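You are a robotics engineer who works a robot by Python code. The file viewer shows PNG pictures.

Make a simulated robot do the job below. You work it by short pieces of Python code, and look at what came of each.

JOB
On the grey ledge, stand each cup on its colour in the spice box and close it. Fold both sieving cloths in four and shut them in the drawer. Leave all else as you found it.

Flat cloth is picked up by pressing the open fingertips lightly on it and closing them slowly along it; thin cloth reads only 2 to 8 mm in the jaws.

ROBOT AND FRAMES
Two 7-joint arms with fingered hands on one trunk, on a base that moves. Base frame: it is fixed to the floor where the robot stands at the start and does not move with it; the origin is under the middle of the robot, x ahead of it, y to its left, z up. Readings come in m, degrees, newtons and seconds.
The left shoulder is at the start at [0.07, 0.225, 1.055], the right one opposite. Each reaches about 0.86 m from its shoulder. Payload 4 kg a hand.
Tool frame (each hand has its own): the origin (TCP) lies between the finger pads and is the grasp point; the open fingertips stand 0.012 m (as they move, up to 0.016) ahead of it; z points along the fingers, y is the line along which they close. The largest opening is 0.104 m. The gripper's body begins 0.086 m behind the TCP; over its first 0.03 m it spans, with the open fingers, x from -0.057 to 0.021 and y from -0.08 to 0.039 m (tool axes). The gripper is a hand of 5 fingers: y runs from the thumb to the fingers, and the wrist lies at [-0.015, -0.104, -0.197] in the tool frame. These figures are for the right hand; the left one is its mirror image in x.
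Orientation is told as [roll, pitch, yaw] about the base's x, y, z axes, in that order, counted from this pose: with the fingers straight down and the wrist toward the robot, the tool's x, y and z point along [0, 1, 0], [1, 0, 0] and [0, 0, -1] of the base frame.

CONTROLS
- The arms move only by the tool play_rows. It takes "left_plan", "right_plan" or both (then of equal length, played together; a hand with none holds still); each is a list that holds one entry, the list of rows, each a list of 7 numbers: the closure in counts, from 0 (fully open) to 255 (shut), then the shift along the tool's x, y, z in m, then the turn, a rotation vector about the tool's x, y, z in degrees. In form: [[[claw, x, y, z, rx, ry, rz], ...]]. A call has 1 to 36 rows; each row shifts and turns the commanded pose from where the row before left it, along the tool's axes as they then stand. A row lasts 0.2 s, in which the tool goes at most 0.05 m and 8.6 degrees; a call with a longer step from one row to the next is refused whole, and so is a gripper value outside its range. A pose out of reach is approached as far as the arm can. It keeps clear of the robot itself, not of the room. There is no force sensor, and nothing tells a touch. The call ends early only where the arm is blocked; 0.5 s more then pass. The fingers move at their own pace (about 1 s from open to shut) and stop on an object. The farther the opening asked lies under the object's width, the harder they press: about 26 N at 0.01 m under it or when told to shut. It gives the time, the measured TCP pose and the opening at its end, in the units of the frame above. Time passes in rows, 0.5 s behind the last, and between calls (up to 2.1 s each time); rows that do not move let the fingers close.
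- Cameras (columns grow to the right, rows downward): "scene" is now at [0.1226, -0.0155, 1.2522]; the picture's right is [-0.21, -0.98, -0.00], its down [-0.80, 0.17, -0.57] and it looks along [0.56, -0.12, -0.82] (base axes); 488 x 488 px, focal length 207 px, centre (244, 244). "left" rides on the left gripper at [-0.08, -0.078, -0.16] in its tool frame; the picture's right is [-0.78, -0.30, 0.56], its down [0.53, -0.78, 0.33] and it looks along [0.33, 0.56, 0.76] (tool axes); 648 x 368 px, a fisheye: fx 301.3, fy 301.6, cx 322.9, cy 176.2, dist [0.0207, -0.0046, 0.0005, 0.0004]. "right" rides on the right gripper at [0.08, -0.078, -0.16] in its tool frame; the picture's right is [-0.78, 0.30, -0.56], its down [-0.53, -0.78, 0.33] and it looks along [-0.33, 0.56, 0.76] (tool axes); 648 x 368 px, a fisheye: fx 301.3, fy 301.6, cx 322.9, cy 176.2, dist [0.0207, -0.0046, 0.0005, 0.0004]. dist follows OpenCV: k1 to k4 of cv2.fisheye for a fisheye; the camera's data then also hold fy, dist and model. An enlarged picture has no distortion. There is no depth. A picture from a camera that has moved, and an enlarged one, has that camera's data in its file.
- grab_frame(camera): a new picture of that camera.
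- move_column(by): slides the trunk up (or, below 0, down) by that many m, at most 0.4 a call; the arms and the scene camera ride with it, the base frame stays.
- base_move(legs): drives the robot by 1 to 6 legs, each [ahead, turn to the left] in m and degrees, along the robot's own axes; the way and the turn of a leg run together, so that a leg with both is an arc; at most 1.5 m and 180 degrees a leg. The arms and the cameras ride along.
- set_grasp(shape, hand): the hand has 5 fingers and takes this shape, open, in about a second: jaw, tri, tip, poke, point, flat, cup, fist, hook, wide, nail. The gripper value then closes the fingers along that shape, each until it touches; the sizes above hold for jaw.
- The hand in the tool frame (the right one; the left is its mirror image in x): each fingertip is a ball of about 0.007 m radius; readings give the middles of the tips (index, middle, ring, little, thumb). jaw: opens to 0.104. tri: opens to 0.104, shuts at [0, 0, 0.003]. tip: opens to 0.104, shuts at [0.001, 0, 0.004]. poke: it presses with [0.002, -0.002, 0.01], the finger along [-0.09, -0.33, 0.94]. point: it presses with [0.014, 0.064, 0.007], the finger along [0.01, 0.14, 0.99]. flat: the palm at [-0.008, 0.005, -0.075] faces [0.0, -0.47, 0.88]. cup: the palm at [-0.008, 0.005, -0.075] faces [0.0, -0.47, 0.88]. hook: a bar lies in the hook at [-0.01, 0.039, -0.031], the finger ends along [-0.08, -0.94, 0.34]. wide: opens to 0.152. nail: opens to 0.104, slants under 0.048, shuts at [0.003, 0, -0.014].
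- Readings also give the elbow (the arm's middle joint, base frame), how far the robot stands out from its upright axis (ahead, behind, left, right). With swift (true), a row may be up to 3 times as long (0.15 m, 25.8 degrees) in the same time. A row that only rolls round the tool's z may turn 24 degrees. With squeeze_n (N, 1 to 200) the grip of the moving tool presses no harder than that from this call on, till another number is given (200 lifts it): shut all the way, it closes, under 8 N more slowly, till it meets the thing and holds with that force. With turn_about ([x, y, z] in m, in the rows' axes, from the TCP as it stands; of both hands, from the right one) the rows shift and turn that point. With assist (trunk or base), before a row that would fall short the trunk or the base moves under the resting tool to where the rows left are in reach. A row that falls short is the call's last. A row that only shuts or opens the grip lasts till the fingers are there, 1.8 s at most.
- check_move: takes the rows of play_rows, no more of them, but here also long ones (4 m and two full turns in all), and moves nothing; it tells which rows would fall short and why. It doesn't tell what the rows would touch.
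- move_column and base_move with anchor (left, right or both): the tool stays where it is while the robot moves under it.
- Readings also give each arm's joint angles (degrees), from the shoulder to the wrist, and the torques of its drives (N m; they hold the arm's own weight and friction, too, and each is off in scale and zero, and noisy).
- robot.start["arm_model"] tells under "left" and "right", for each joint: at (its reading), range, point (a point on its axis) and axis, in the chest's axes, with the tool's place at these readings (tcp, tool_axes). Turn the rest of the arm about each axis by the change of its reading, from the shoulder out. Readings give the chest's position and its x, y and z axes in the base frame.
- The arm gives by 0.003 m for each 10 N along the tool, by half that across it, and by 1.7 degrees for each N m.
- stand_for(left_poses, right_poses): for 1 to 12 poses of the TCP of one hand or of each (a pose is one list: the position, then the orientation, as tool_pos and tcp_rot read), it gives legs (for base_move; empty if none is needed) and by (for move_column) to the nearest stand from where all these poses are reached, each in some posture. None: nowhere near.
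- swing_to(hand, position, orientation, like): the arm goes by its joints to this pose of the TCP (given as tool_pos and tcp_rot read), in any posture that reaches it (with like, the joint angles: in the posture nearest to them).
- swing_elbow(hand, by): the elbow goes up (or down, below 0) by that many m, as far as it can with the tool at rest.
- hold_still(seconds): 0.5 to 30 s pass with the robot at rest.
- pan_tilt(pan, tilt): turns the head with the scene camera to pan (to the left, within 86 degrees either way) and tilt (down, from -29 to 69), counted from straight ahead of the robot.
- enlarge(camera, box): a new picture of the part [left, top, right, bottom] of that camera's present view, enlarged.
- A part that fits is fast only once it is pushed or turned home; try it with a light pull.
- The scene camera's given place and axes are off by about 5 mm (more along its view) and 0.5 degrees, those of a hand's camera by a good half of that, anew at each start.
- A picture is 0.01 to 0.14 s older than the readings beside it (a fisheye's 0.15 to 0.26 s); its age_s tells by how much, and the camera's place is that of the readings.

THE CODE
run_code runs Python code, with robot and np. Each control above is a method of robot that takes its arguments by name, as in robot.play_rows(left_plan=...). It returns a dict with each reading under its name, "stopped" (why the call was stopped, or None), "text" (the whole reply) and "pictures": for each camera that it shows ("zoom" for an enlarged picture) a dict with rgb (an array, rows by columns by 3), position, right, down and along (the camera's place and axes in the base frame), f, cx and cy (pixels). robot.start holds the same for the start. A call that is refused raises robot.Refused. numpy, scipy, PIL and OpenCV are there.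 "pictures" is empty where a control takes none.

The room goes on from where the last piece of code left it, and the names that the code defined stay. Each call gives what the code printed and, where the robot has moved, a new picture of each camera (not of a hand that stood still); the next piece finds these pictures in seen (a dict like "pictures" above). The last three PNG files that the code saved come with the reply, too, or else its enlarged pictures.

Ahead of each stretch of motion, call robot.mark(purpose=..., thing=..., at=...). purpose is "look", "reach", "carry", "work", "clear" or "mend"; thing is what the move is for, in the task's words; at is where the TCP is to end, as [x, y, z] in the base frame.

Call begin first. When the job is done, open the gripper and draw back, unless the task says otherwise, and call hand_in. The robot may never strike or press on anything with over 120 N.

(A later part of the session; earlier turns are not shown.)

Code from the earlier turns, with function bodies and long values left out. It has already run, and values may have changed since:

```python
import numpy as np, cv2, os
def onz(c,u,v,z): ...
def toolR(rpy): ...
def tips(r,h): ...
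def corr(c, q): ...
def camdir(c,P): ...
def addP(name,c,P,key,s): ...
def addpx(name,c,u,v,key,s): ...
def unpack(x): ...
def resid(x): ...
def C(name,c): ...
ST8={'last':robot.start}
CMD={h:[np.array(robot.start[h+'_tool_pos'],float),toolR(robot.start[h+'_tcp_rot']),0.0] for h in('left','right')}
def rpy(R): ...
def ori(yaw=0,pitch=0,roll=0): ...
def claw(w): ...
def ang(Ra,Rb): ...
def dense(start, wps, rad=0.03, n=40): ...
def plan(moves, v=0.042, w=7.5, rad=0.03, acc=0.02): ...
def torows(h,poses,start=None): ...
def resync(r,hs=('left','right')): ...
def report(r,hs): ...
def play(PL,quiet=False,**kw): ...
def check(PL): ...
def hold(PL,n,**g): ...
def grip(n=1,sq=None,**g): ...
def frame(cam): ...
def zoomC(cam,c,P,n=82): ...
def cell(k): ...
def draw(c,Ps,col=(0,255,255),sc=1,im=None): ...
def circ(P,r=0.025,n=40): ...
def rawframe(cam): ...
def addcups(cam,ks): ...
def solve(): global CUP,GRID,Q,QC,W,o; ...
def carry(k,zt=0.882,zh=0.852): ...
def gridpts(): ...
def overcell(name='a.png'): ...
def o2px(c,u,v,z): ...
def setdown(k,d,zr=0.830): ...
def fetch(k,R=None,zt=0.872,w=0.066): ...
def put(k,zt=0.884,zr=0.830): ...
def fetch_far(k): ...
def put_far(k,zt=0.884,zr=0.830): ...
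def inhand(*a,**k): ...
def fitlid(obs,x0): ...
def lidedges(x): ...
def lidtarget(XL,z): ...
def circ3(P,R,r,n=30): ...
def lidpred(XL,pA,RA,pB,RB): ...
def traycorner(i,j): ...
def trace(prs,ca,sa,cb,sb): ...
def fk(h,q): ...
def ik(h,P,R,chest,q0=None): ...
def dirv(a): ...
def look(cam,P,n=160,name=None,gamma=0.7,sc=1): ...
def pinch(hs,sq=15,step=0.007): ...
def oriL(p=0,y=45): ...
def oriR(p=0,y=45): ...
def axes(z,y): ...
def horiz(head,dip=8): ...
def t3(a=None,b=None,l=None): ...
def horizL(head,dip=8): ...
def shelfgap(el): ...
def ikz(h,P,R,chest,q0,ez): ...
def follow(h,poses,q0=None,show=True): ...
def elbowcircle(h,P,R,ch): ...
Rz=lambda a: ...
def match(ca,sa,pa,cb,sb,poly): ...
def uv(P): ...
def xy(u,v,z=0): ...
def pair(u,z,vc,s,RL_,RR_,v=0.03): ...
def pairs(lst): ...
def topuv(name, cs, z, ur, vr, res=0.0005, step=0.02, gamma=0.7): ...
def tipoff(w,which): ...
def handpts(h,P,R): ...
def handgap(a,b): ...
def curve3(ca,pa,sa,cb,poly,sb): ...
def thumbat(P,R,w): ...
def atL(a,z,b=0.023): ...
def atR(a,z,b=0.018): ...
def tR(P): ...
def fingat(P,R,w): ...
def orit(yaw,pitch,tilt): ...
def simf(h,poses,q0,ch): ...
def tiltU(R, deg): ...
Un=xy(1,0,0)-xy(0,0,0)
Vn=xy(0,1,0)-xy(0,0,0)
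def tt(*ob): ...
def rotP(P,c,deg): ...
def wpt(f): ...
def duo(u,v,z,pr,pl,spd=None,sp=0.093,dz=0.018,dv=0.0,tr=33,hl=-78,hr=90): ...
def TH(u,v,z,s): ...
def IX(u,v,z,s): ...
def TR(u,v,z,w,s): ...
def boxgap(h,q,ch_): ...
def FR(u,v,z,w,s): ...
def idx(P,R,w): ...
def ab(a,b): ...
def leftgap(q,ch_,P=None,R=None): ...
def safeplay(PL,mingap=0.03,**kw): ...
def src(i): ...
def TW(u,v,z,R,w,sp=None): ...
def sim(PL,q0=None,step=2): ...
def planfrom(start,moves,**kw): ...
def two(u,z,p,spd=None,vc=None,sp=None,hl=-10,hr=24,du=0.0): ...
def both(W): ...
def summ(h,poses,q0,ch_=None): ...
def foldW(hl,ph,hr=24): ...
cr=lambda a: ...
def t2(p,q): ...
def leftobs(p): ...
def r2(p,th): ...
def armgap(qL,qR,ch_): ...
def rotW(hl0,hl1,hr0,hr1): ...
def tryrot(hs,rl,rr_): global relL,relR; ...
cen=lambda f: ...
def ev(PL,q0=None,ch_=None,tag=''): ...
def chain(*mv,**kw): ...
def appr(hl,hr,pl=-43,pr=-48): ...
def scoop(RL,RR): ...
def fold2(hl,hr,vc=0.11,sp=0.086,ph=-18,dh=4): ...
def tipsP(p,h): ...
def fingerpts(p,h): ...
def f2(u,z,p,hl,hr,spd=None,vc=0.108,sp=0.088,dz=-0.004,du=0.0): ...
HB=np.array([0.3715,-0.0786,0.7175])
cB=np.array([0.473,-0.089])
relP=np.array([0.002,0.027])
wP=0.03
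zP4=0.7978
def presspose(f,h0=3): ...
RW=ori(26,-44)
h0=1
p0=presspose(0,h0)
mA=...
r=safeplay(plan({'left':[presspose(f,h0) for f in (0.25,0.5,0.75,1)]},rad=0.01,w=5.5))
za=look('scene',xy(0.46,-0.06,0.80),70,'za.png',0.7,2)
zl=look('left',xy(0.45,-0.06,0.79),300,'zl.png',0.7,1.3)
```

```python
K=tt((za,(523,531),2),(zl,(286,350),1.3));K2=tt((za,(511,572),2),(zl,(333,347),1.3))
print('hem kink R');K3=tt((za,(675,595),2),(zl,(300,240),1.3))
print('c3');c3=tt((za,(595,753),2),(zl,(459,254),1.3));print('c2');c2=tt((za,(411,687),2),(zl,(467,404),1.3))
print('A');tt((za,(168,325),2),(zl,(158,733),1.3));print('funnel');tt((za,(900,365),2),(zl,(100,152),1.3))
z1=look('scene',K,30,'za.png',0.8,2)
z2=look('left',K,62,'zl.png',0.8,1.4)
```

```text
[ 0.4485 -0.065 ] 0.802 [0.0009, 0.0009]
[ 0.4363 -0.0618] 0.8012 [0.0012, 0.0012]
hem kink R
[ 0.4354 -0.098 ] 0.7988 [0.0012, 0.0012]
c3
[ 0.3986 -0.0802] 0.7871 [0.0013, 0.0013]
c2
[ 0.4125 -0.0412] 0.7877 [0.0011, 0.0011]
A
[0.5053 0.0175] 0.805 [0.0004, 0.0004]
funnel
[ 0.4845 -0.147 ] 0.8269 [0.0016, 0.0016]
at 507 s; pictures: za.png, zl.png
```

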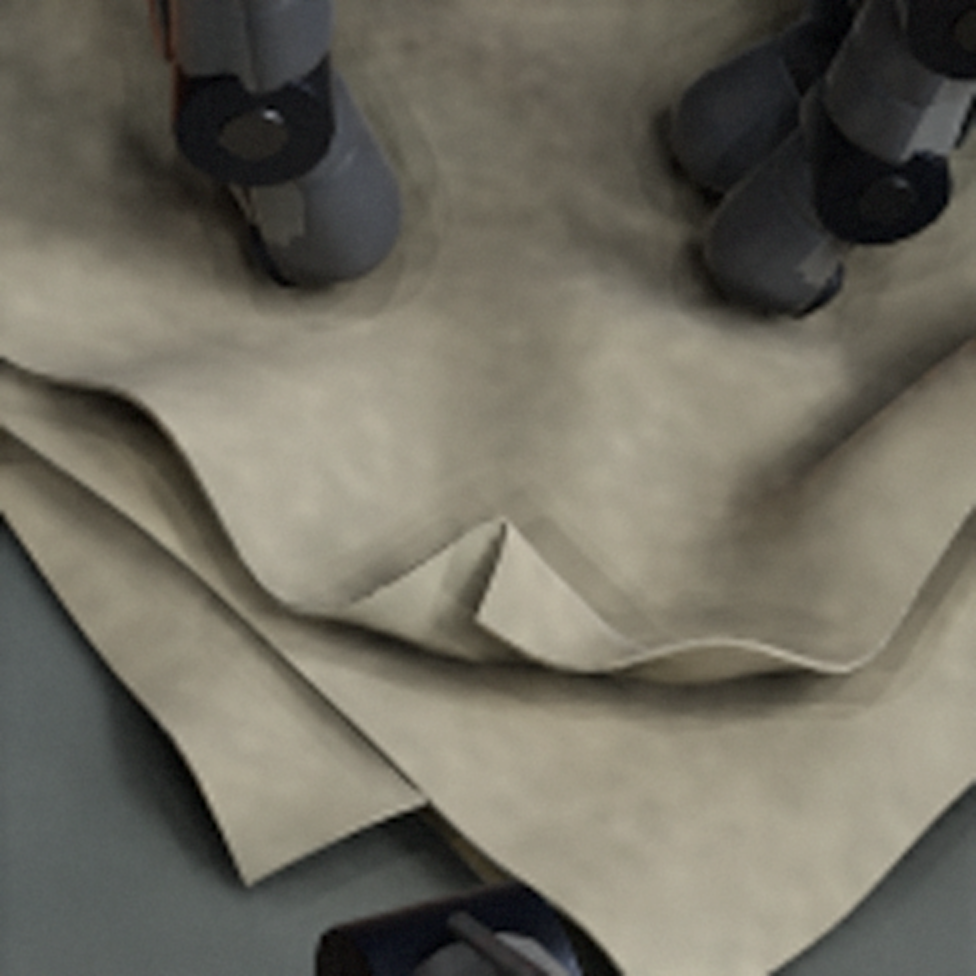

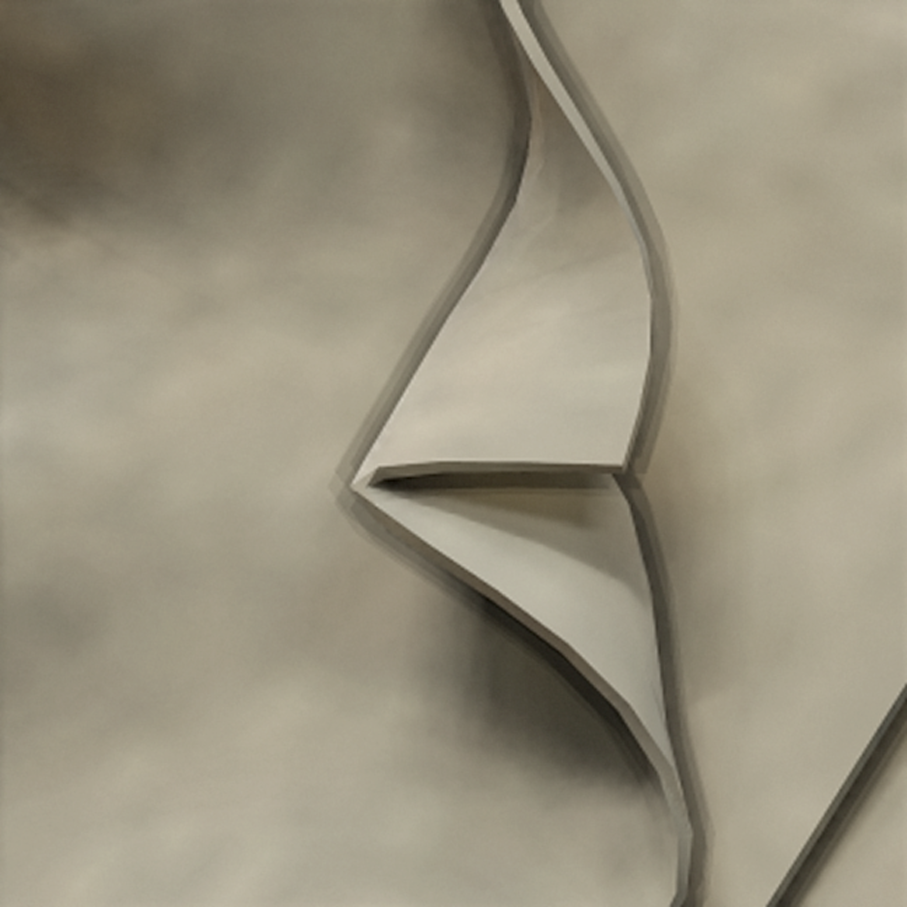

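```python
robot.mark(purpose='mend',thing='beige sieving cloth',at=list(map(float,xy(0.405,-0.068,0.797))))
r=robot.set_grasp(shape='poke',hand='right');ST8['last']=r;CMD['right'][2]=0
print(r['right_fingertips'],r['right_grip_width'],r['right_tool_pos'])
oI=np.array(r['right_fingertips'][0])
RK=ori(24,-27)
def PK(u,v,z,R=None,s_=None):
    R=RK if R is None else R;return (xy(u,v,z)-R@oI,R,0,s_)
p=PK(0.463,-0.067,0.80);print('other tips heights',[round(float((p[0]+RK@np.array(t))[2]),3) for t in r['right_fingertips']])
PL=plan({'right':[PK(0.40,-0.06,0.83,ori(25,-35)),PK(0.455,-0.067,0.826),PK(0.464,-0.067,0.812,None,0.01)]},rad=0.015)
P2=dict(PL);P2['left']=[tuple(CMD['left'])]*len(PL['right']);ev(P2)
print(robot.check_move(right_plan=[torows('right',PL['right'])])['text'][:200])
```

```text
[[0.0015, 0.0047, 0.0044], [-0.0094, -0.003, -0.0446], [-0.0246, -0.0073, -0.0504], [-0.0396, -0.0087, -0.0546], [0.0109, 0.0011, -0.0373]] 0.0 [0.3244, -0.0218, 0.809]
other tips heights [0.8, 0.84, 0.843, 0.846, 0.836]
 7 armgap -0.002
      right {'lim': 12, 'j6': [-64, -50], 'ez': [0.92, 0.99], 'err': 0, 'qend': [74, 38, -91, 110, 14, -50, 75], 'gap': 0.111}
      left {'lim': 31, 'j6': [-69, -69], 'ez': [0.95, 0.95], 'err': 0, 'qend': [70, 8, -59, 55, 81, -69, -40], 'shelf': 0.27, 'gap': 0.147}
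every row is in reach
right fingertips at the last pose, as now bent (base frame): [[0.465, -0.034, 0.81], [0.443, -0.055, 0.852], [0.444, -0.072, 0.857], [0.446, -0.087, 0.86], [0.441, -0.037, 0.847]
at 509 s; pictures: scene, right
```

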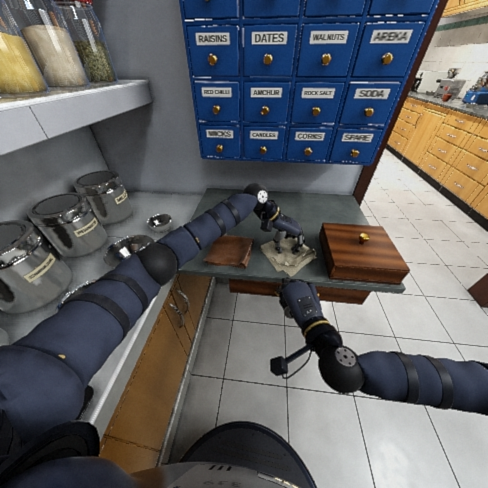

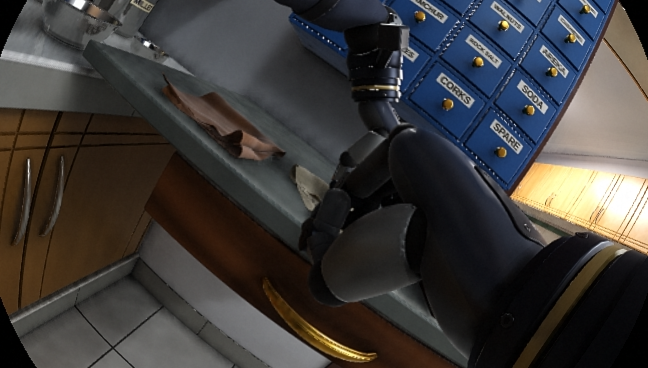

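```python
RK=ori(24,-33)
PL=plan({'right':[PK(0.40,-0.06,0.826,ori(25,-38)),PK(0.452,-0.066,0.822),PK(0.463,-0.066,0.808,None,0.012),PK(0.463,-0.066,0.7965,None,0.006)]},rad=0.008)
A_,ra=handpts('left',*CMD['left'][:2]);out=[]
for p in PL['right']:
    B_,rb=handpts('right',p[0],p[1]);D=np.linalg.norm(A_[:,None]-B_[None],axis=2)-ra[:,None]-rb[None];out.append((round(D.min(),3),tuple(int(x) for x in np.unravel_index(D.argmin(),D.shape))))
print(out)
assert min(o[0] for o in out)>-0.002
r=play(PL)
print([(np.round(uv(t),3).tolist(),round(float(t[2]),4)) for t in tips(r,'right')[[0]]])
r=play(plan({'right':[PK(0.438,-0.066,0.7965,None,0.005),PK(0.403,-0.067,0.7955,None,0.006),PK(0.396,-0.068,0.812,None,0.01)]},rad=0.004))
za=look('scene',xy(0.46,-0.06,0.80),70,'za.png',0.7,1.6)
zl=look('left',xy(0.45,-0.07,0.79),220,'zl.png',0.7,1.4)
```

```text
[(np.float64(0.063), (9, 1)), (np.float64(0.046), (9, 1)), (np.float64(0.033), (5, 1)), (np.float64(0.01), (5, 1)), (np.float64(0.004), (5, 1)), (np.float64(0.002), (2, 1)), (np.float64(-0.002), (2, 1)), (np.float64(-0.004), (2, 1))]
Traceback (most recent call last):
  File "code252", line 7, in <module>
    assert min(o[0] for o in out)>-0.002
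           ^^^^^^^^^^^^^^^^^^^^^^^^^^^^^
AssertionError
at 509 s; pictures: none, as the robot has not moved
```

```python
r=play(PL)
print([(np.round(uv(t),3).tolist(),round(float(t[2]),4)) for t in tips(r,'right')[[0]]])
r=play(plan({'right':[PK(0.438,-0.066,0.7965,None,0.005),PK(0.403,-0.067,0.7955,None,0.006),PK(0.396,-0.068,0.812,None,0.01)]},rad=0.004))
za=look('scene',xy(0.46,-0.06,0.80),70,'za.png',0.7,1.6)
zl=look('left',xy(0.45,-0.07,0.79),220,'zl.png',0.7,1.4)
```

```text
right pos [ 0.4602 -0.0366  0.7968] rot [-0.4, -33.2, 24.2] err mm [-1.2  0.1 -0.8] w 0.0 t 510.8
[([0.455, -0.067], 0.7938)]
  right pos [ 0.3933 -0.0436  0.8127] rot [-0.3, -33.2, 24.2] err mm [-1.4 -0.1 -0.4] w 0.0 t 513.9
at 514 s; pictures: scene, right, za.png, zl.png
```

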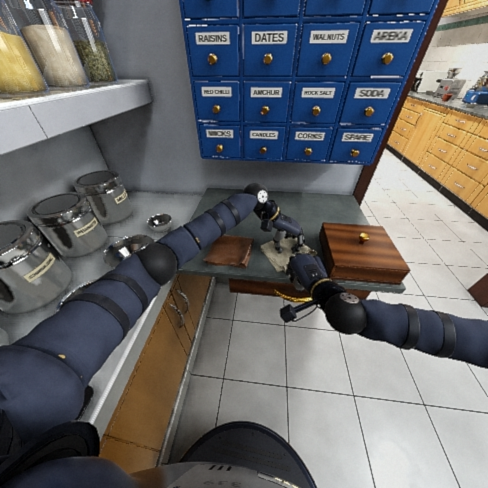

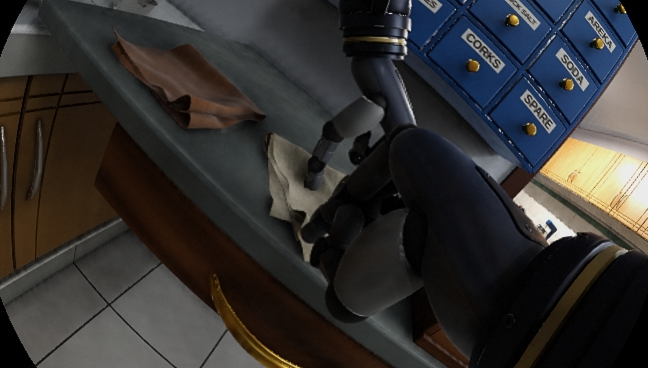

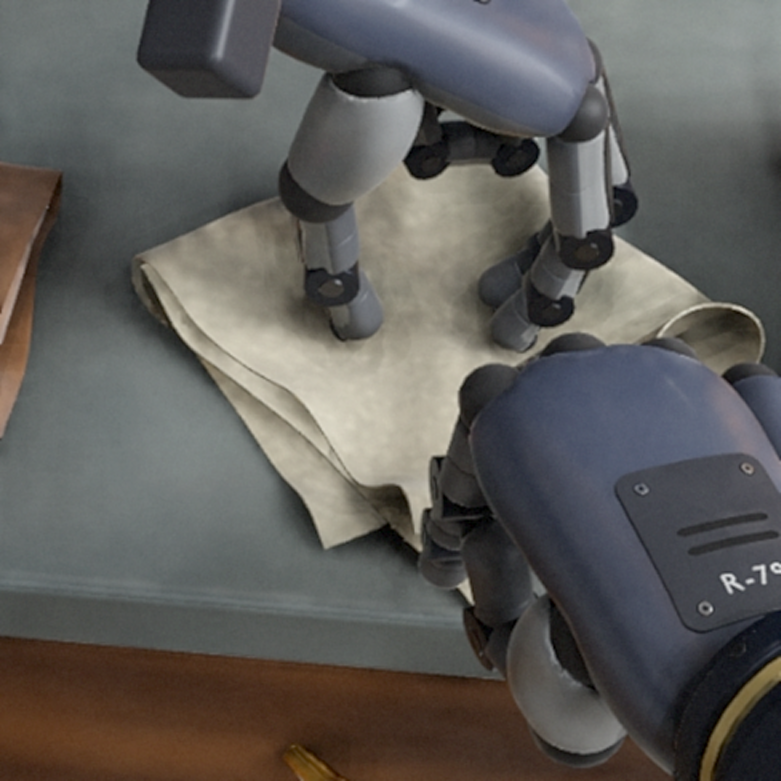

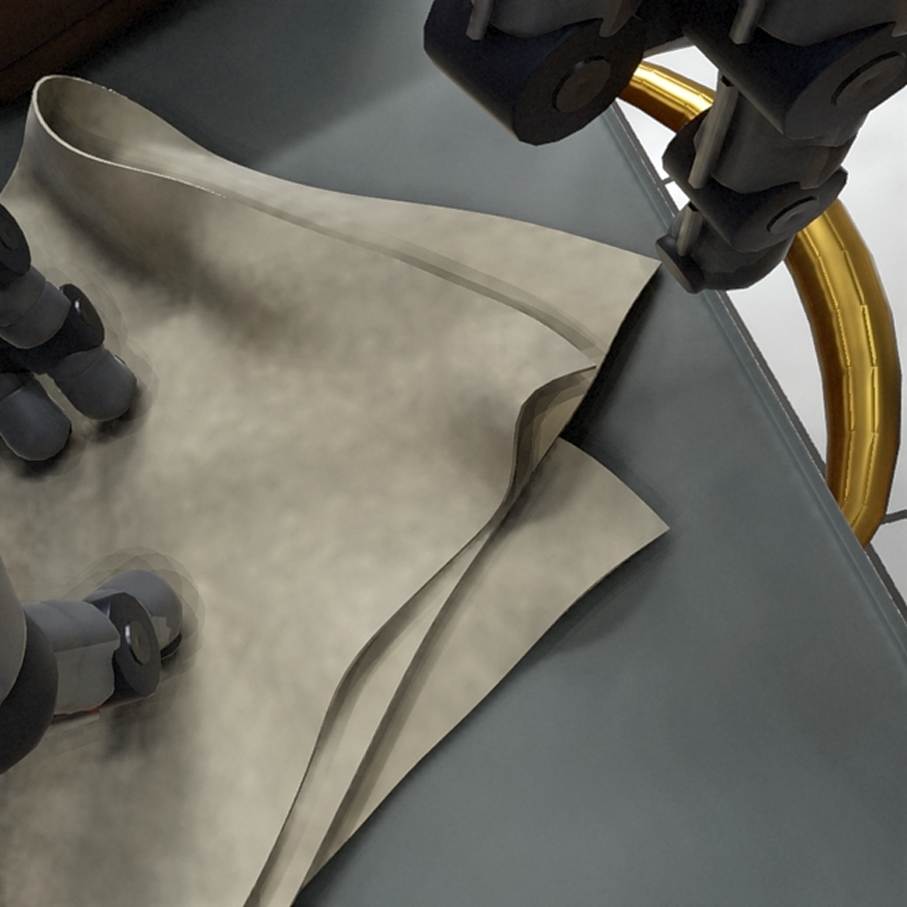

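```python
Pl=CMD['left'][0].copy()
PL=plan({'left':[(Pl+0.010*Vn,None,None,0.008),(Pl+0.021*Vn,None,None,0.008),(Pl+0.021*Vn,None,None,None)],'right':[PK(0.405,-0.085,0.838),PK(0.45,-0.118,0.852),PK(0.478,-0.118,0.846,None,0.012)]},rad=0.012,v=0.025)
for p in PL['right'][-2:]:
    B_,rb=handpts('right',p[0],p[1]);A_,ra=handpts('left',*PL['left'][-1][:2]);D=np.linalg.norm(A_[:,None]-B_[None],axis=2)-ra[:,None]-rb[None];D[:,1]=1;D[:,2]=1;print(round(D.min(),3),np.unravel_index(D.argmin(),D.shape))
ev(PL)
print(robot.check_move(**{h+'_plan':[torows(h,PL[h])] for h in PL})['text'][:60])
```

```text
0.016 (np.int64(1), np.int64(0))
0.009 (np.int64(1), np.int64(0))
 14 armgap 0.006
      left {'lim': 31, 'j6': [-70, -69], 'ez': [0.95, 0.95], 'err': 0, 'qend': [69, 11, -58, 58, 82, -70, -40], 'shelf': 0.258, 'gap': 0.133}
      right {'lim': 19, 'j6': [-58, -43], 'ez': [0.96, 1.0], 'err': 0, 'qend': [76, 47, -90, 112, 10, -43, 77], 'gap': 0.111}
every row is in reach
left fingertips at the last pose, as n
at 514 s; pictures: scene
```

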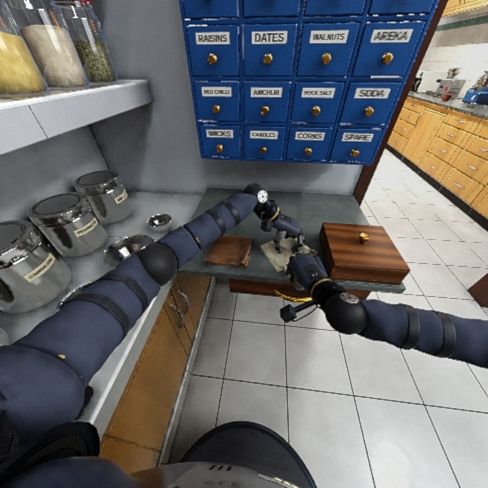

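```python
r=play(PL)
print([(np.round(uv(t),3).tolist(),round(float(t[2]),4)) for t in tips(r,'right')[[0]]],[(np.round(uv(t),3).tolist(),round(float(t[2]),4)) for t in tips(r,'left')[[0,1,4]]])
zl=look('left',xy(0.48,-0.11,0.81),170,'zl.png',0.7,1.4)
zb=look('right',xy(0.48,-0.11,0.81),170,'zb.png',0.7,1.4)
```

```text
left pos [ 0.5042 -0.0154  0.799 ] rot [-0.2, -2.0, -76.2] err mm [0.  0.5 1.2] w 0.031 t 517.1
  right pos [ 0.4788 -0.0873  0.8462] rot [-0.3, -33.1, 24.2] err mm [-1.2  0.2 -0.9] w 0.0 t 517.1
[([0.472, -0.118], 0.844)] [([0.497, -0.075], 0.7962), ([0.515, -0.072], 0.7963), ([0.498, -0.028], 0.7955)]
at 517 s; pictures: scene, right, left, zl.png, zb.png
```

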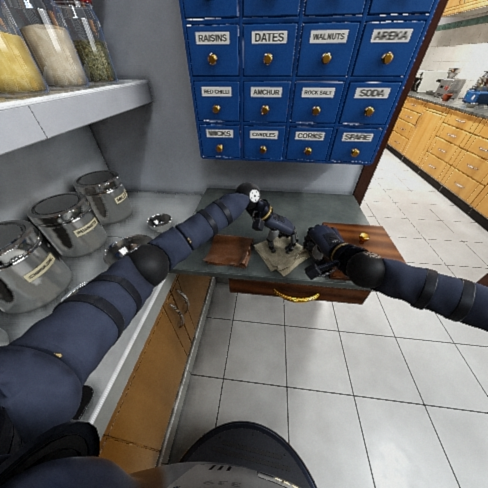

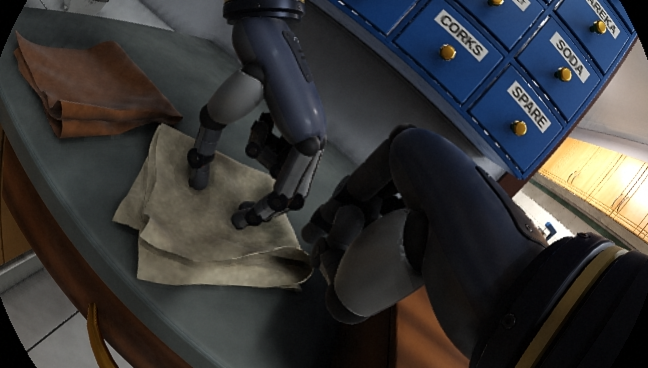

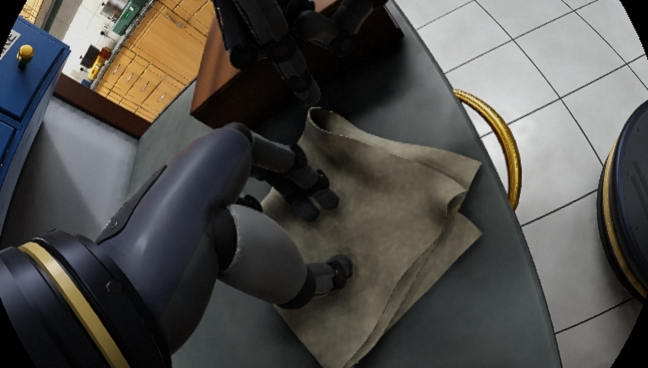

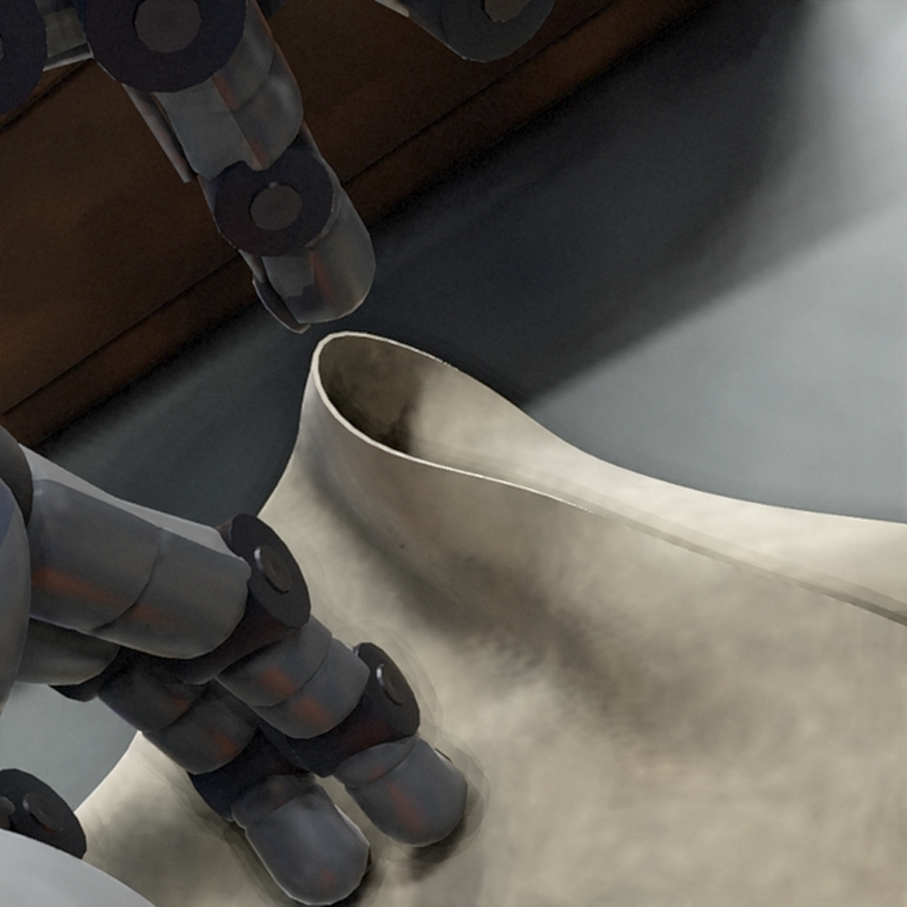

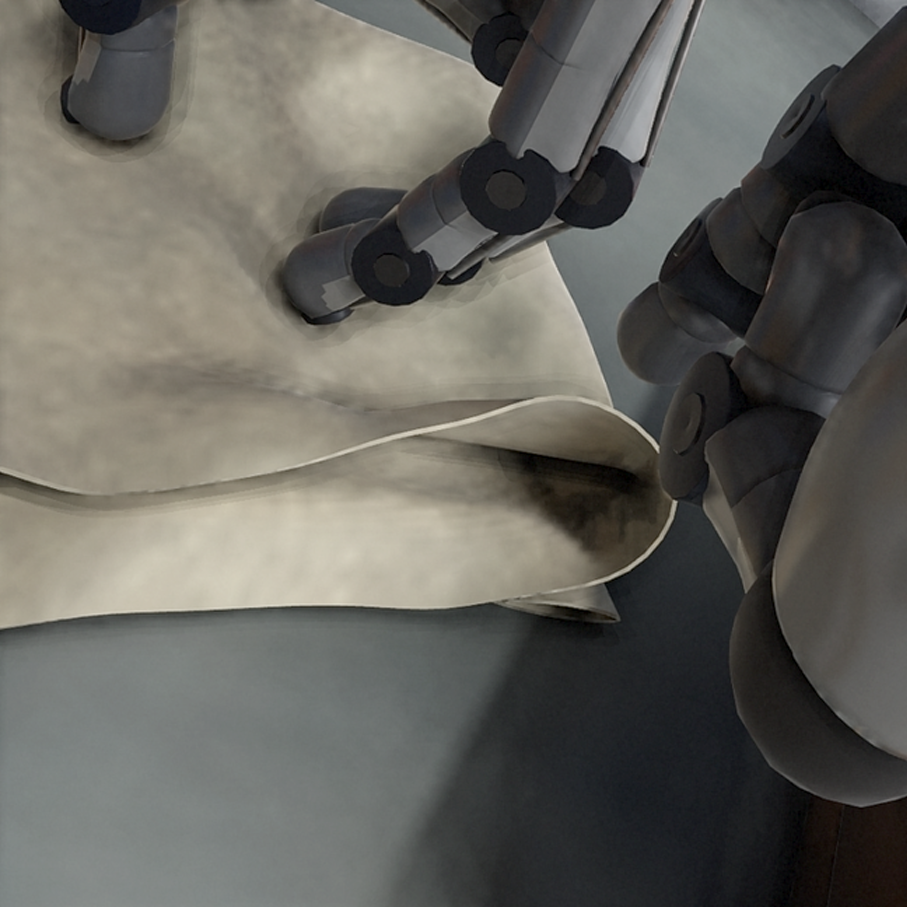

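```python
oI=np.array(r['right_fingertips'][0]);print(oI)
hemL=[(600,513),(480,478),(400,455),(345,420),(316,378),(320,345),(360,333),(420,352),(490,392),(570,450),(700,497)]
curve3(zb,[(300,462),(400,435),(480,413),(560,398),(640,430),(675,505),(620,572),(500,601)],1.4,zl,hemL,1.4)
print('base of wall');curve3(zb,[(340,408),(480,402)],1.4,zl,[(640,720),(540,660),(450,620),(370,540),(310,470)],1.4)
print('far crease edge',[np.round(uv(onz(zb,p[0]/1.4,p[1]/1.4,0.797)),4).tolist() for p in [(548,243),(580,320),(610,400),(615,618)]])
```

```text
[0.0023 0.0005 0.0029]
(300, 462) [ 0.4483 -0.0928] 0.8095 0.0001
(400, 435) [ 0.4647 -0.1004] 0.8097 0.0
(480, 413) [ 0.4738 -0.107 ] 0.8147 0.0
(560, 398) [ 0.4815 -0.1147] 0.8204 0.0
(640, 430) [ 0.4837 -0.1269] 0.824 0.0
(675, 505) [ 0.4894 -0.1399] 0.8141 0.0004
(620, 572) [ 0.498  -0.1438] 0.7918 0.0001
(500, 601) [ 0.484  -0.1305] 0.7831 0.0
base of wall
(340, 408) [ 0.4795 -0.091 ] 0.7941 0.0
(480, 402) [ 0.4899 -0.1068] 0.8044 0.0
far crease edge [[0.5556, -0.0983], [0.5413, -0.113], [0.5271, -0.1263], [0.4819, -0.1446]]
at 517 s; pictures: none, as the robot has not moved
```

```python
PL=plan({'right':[PK(0.497,-0.119,0.842),PK(0.506,-0.118,0.826,None,0.012),PK(0.506,-0.118,0.7965,None,0.007),PK(0.485,-0.126,0.796,None,0.005),PK(0.462,-0.131,0.7955,None,0.005),PK(0.44,-0.122,0.822,None,0.012)]},rad=0.004)
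r=play(PL)
zl=look('left',xy(0.48,-0.10,0.80),200,'zl.png',0.7,1.4)
zb=look('right',xy(0.48,-0.10,0.80),170,'zb.png',0.7,1.4)
```

```text
right pos [ 0.4454 -0.0937  0.8239] rot [-0.3, -33.2, 24.1] err mm [-1.3 -0.6 -0.3] w 0.0 t 521.6
at 522 s; pictures: scene, right, zl.png, zb.png
```

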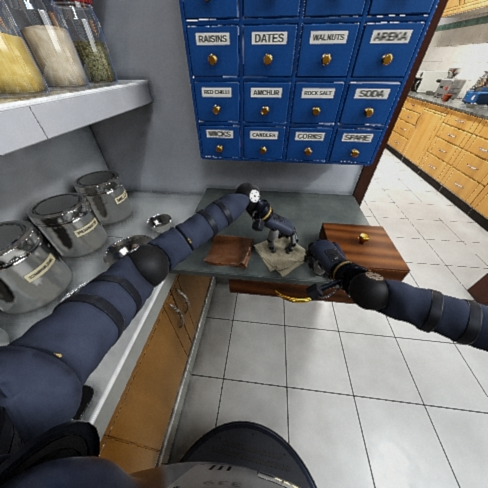

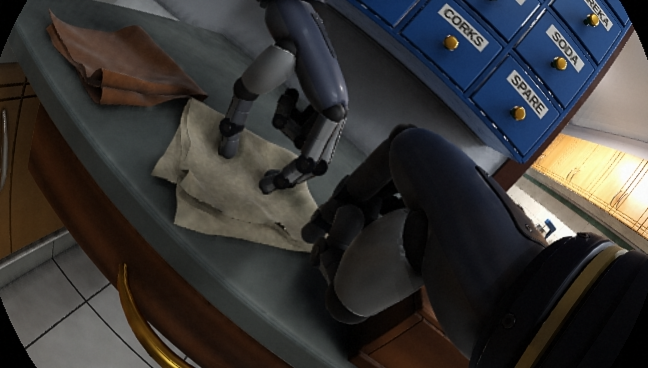

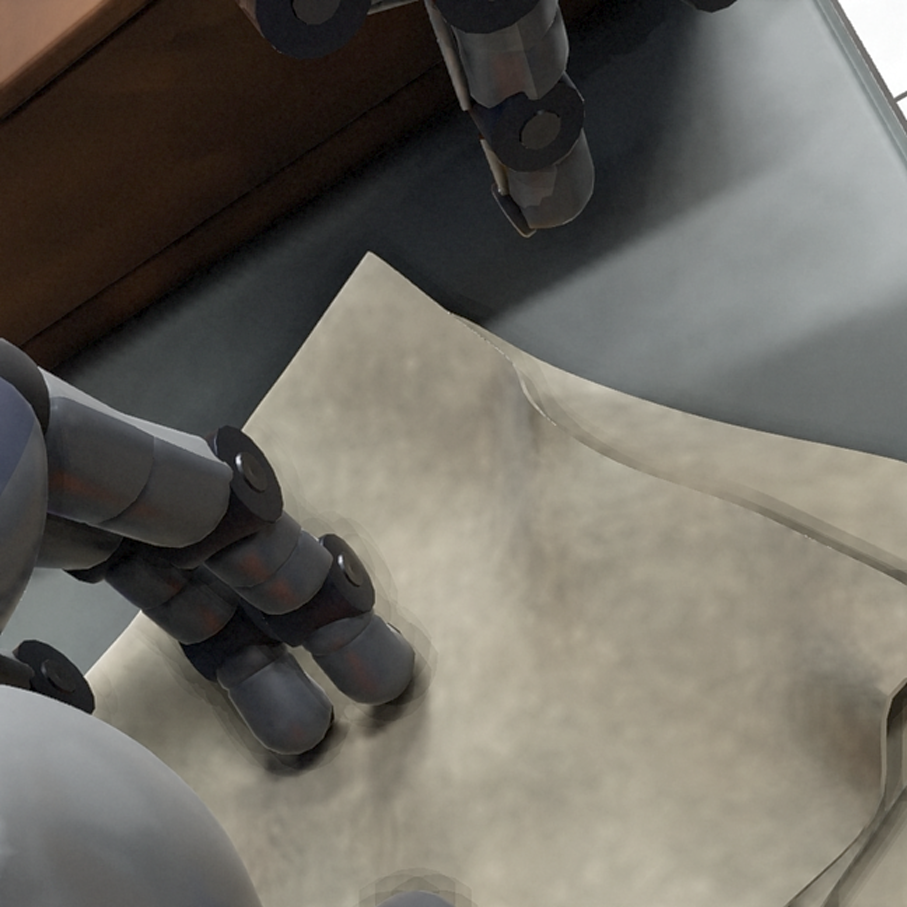

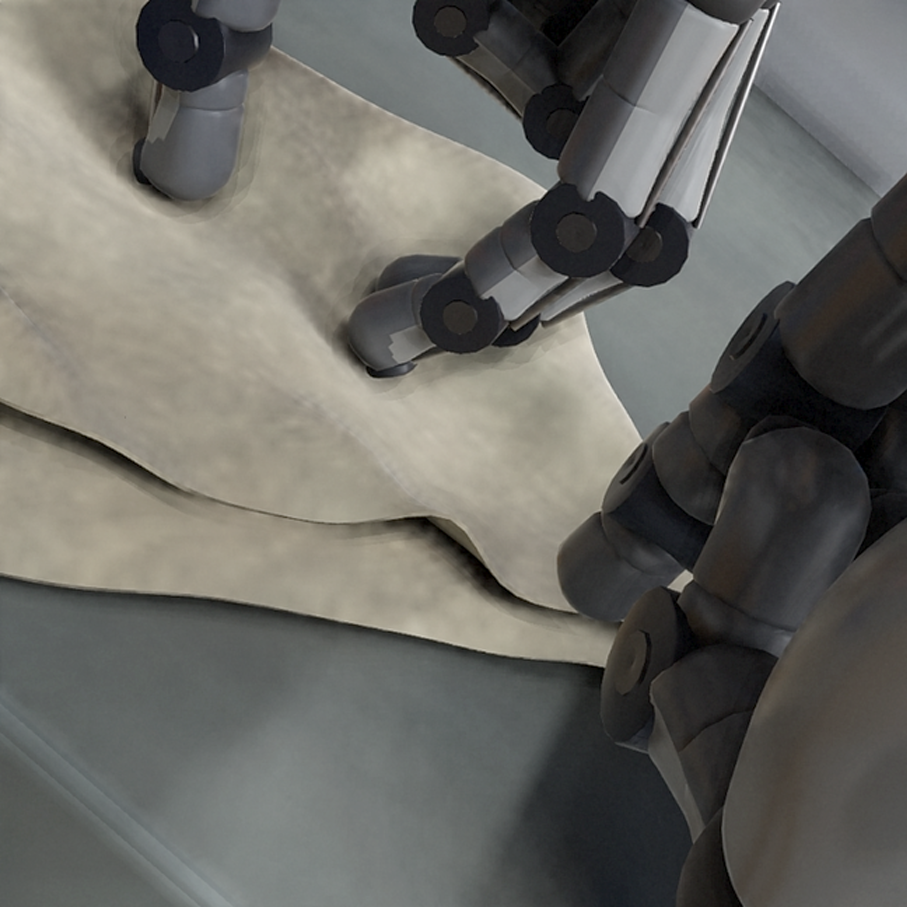

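```python
RH=ori(10,-50)
robot.mark(purpose='reach',thing='drawer handle',at=list(map(float,HB)))
r=play(plan({'right':[(xy(0.375,-0.115,0.825),ori(19,-40),0,None),(xy(0.335,-0.11,0.785),ori(13,-47),0,None)]},rad=0.03))
r=robot.set_grasp(shape='tri',hand='right');ST8['last']=r;CMD['right'][2]=0
PL=plan({'right':[(HB-0.034*RH[:,2],RH,claw(0.03),0.012)]});print(len(PL['right']))
r=safeplay(PL)
print(r['right_joint angles'],[(np.round(uv(t),3).tolist(),round(float(t[2]),4)) for t in tips(r,'right')[[0,1,4]]])
za=look('scene',xy(0.42,-0.06,0.77),100,'za.png',0.7,1.8)
zb=look('right',HB,260,'zb.png',0.6,1.4)
zl=look('left',HB,200,'zl.png',0.6,1.2)
```

```text
right pos [ 0.3406 -0.0858  0.7845] rot [-0.1, -46.8, 13.2] err mm [-1.4 -0.  -0.5] w 0.0 t 523.1
4
right arm gap to box/ledge 0.227
  right pos [ 0.3443 -0.0829  0.7389] rot [-0.1, -50.0, 9.9] err mm [-1.6  0.2 -0.5] w 0.036 t 525.5
[41.0, 42.9, -94.6, 121.9, -51.0, -75.8, 100.3] [([0.357, -0.096], 0.7556), ([0.357, -0.114], 0.7563), ([0.324, -0.109], 0.7186)]
at 525 s; pictures: scene, right, za.png, zb.png, zl.png
```

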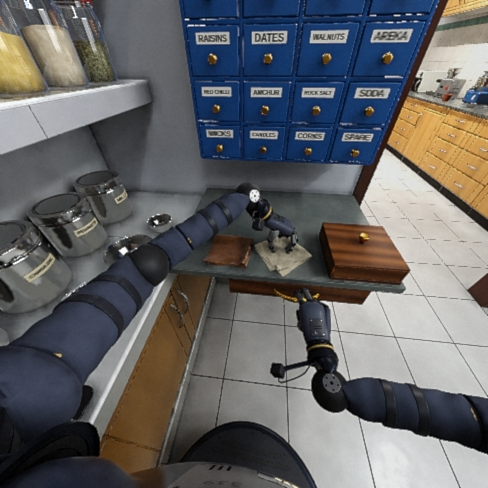

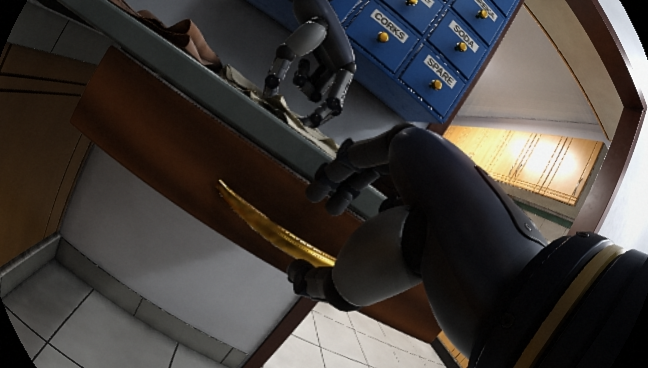

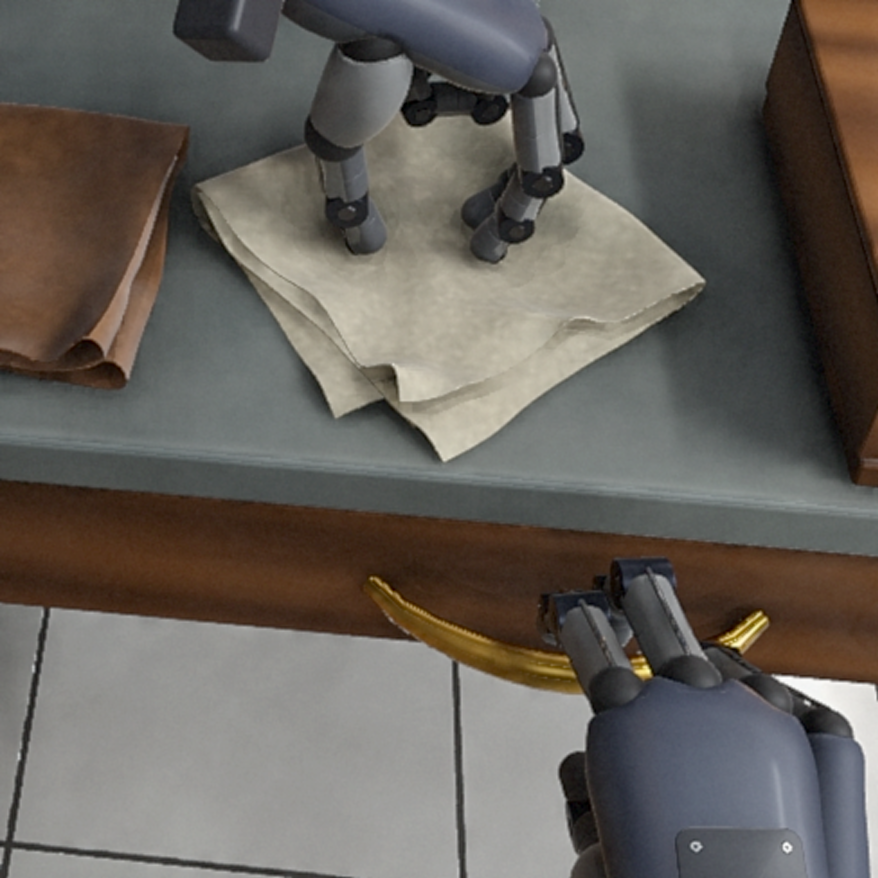

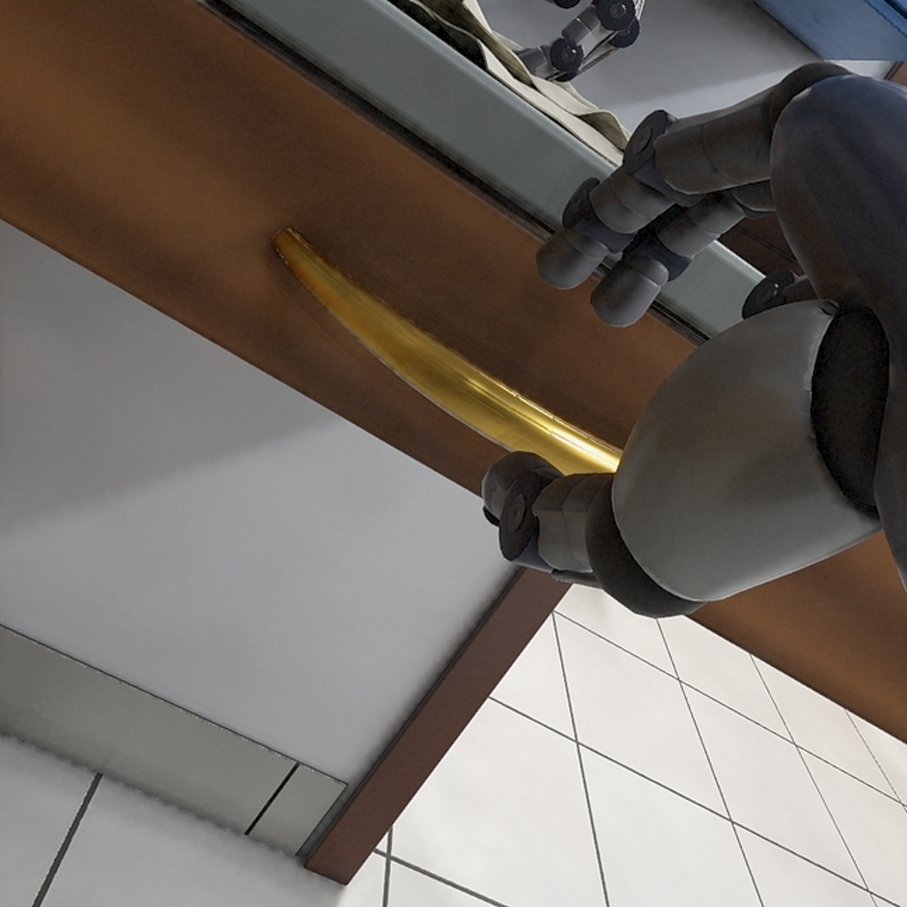

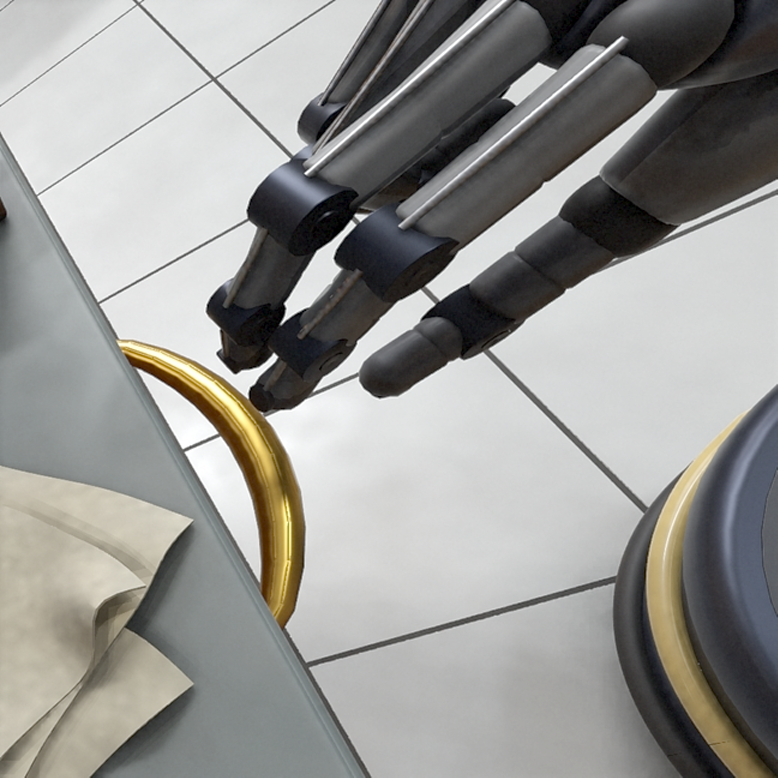

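```python
tt((za,(372,582),1.8),(zb,(286,238),1.4))
curve3(za,[(430,632),(500,660),(560,673)],1.8,zb,[(286,238),(340,298),(420,362),(500,412),(570,448),(615,468)],1.4)
print(uv(onz(za,763/1.8,617/1.8,0.7175)))
print([np.round(uv(onz(za,560/1.8,y/1.8,0.7175)),4) for y in (655,692)])
```

```text
[ 0.3969 -0.0389] 0.7165 [0.0008, 0.0008]
(430, 632) [ 0.3784 -0.0606] 0.7156 0.0001
(500, 660) [ 0.3698 -0.0852] 0.7153 0.0
(560, 673) [ 0.3661 -0.1057] 0.7164 0.0
[ 0.3973 -0.1797]
[array([ 0.3728, -0.106 ]), array([ 0.3577, -0.1049])]
at 525 s; pictures: none, as the robot has not moved
```

```python
HBc=xy(0.3665,-0.108,0.717);RH=ori(8,-50);PG=HBc+0.0015*RH[:,2]+[0.001,0,0.0005]
r=play(plan({'right':[(PG,RH,claw(0.03),0.012)]}))
r=pinch(['right'],sq=18,step=0.008)
print(r['right_grip_width']);r0=r
robot.mark(purpose='work',thing='drawer',at=list(map(float,PG-0.19*Un)))
assert r['right_grip_width']>0.005
r=play(plan({'right':[(PG-0.02*Un,RH,255,0.008),(PG-0.13*Un,RH,255,0.018)]},acc=0.006))
print(r['right_fingertips'],np.round(np.array(r['right_joint torques'])-r0['right_joint torques'],2))
za=look('scene',xy(0.35,-0.10,0.72),190,'za.png',0.6,2)
zl=look('left',xy(0.33,-0.10,0.70),340,'zl.png',0.6,1.4)
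```

```text
right pos [ 0.3748 -0.0816  0.716 ] rot [-0.1, -50.1, 8.0] err mm [-0.6 -0.2 -0.5] w 0.029 t 526.7
  right pos [ 0.3743 -0.0818  0.7161] rot [0.0, -50.2, 8.0] err mm [-1.1 -0.4 -0.4] w 0.0125 t 528.8
right [[0.0082, 0.0122, 0.0038], [-0.0092, 0.0107, 0.0022], [-0.0253, -0.007, -0.0641], [-0.0369, -0.0074, -0.0698], [0.0, -0.0128, 0.0024]]
0.0125
  right pos [ 0.2455 -0.0913  0.7159] rot [0.0, -50.2, 7.9] err mm [-0.3 -0.6 -0.6] w 0.0119 t 531.3
[[0.0082, 0.0122, 0.0038], [-0.0092, 0.012, 0.0034], [-0.0257, -0.0034, -0.0666], [-0.037, -0.0051, -0.0708], [0.0007, -0.0102, 0.0019]] [-5.97 -0.41 -3.39  1.38  0.16  0.4  -0.03]
at 531 s; pictures: scene, right, za.png, zl.png
```

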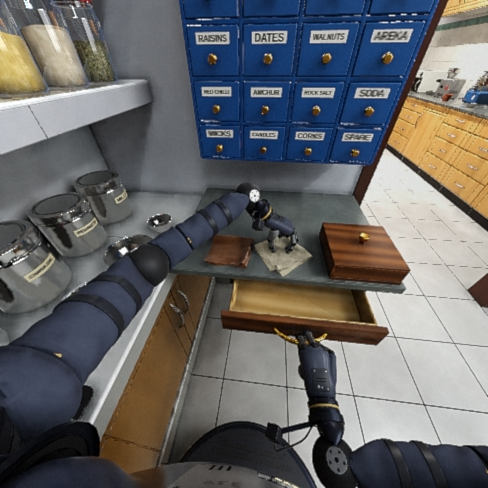

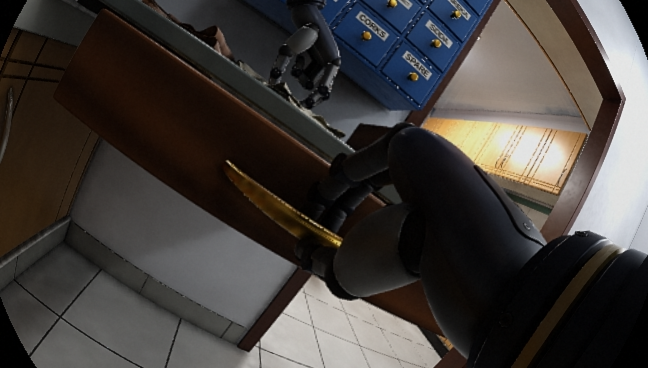

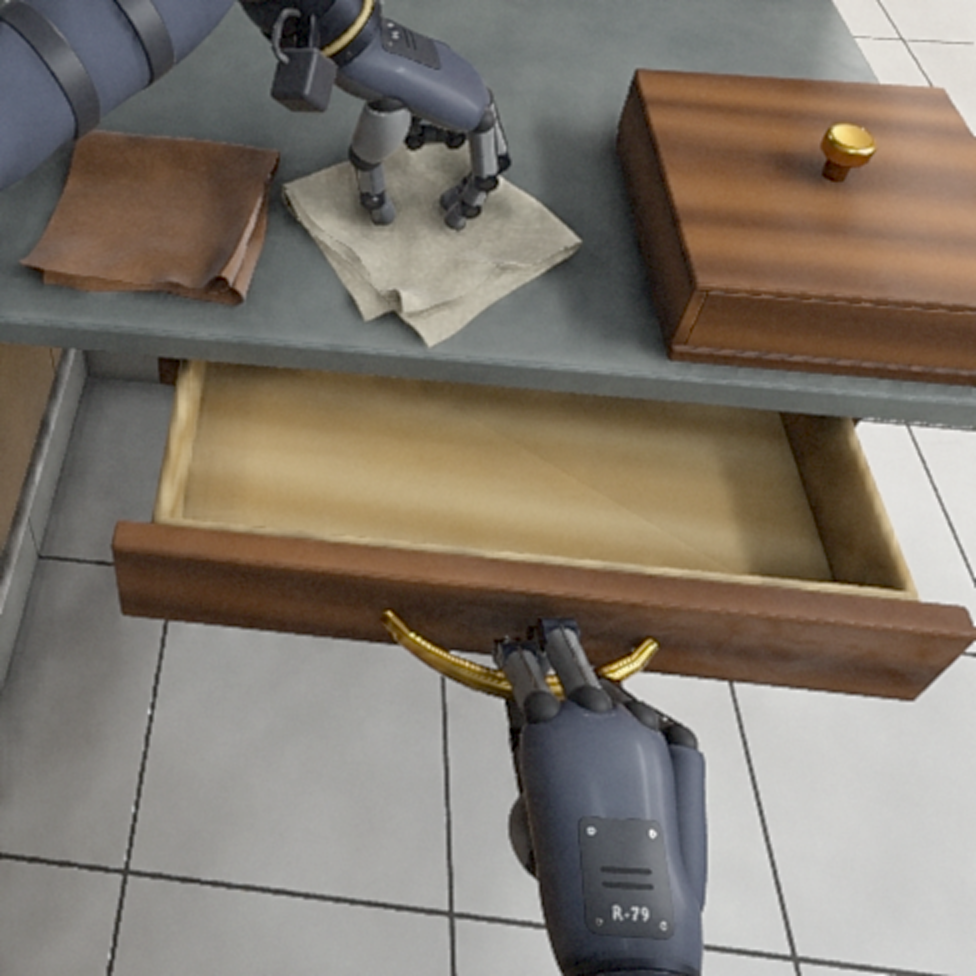

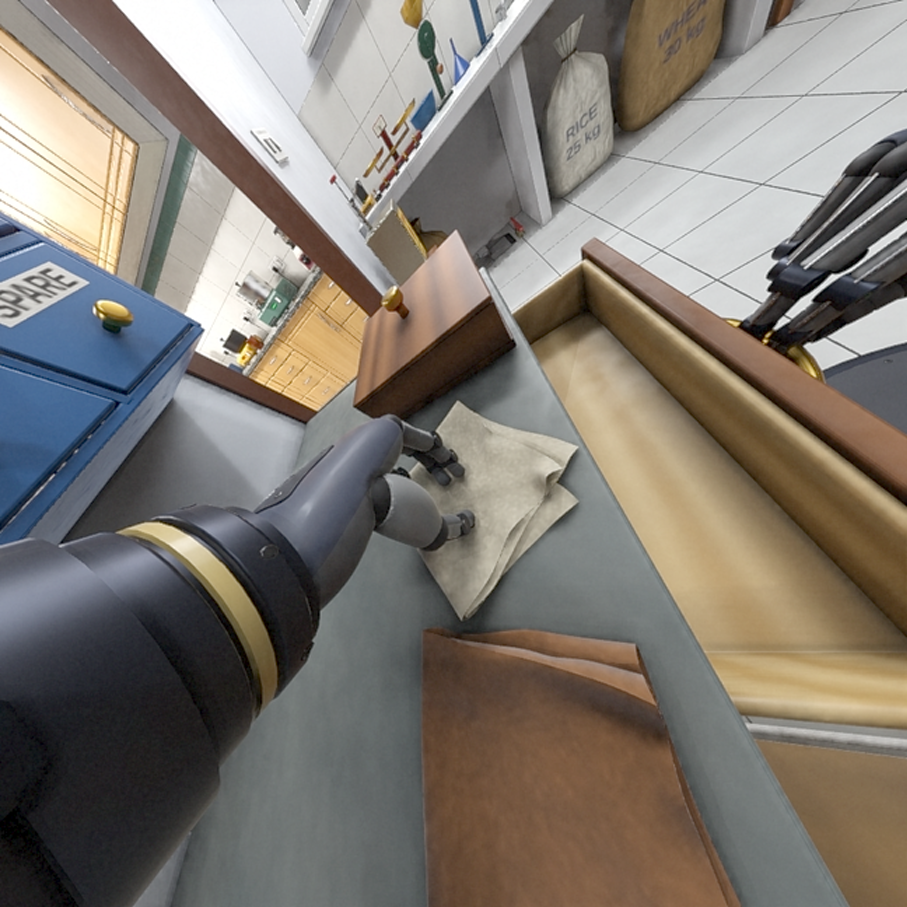

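```python
r=play(plan({'right':[(PG-0.175*Un,RH,255,0.009)]},acc=0.006))
print(r['right_fingertips'],r['right_joint angles'])
err=(np.array(r['right_tool_pos'])-CMD['right'][0])@Un;print(err)
za=look('scene',xy(0.33,-0.10,0.72),200,'za.png',0.6,2)
```

```text
right pos [ 0.2011 -0.0947  0.7159] rot [-0.1, -50.2, 8.0] err mm [ 0.2 -0.8 -0.6] w 0.0119 t 532.9
[[0.0082, 0.0122, 0.0038], [-0.0092, 0.012, 0.0034], [-0.0257, -0.0034, -0.0666], [-0.037, -0.0051, -0.0708], [0.0007, -0.0102, 0.0019]] [25.4, 44.0, -105.9, 129.9, -72.9, -91.6, 98.0]
0.00017068693949273274
at 533 s; pictures: scene, right, za.png
```

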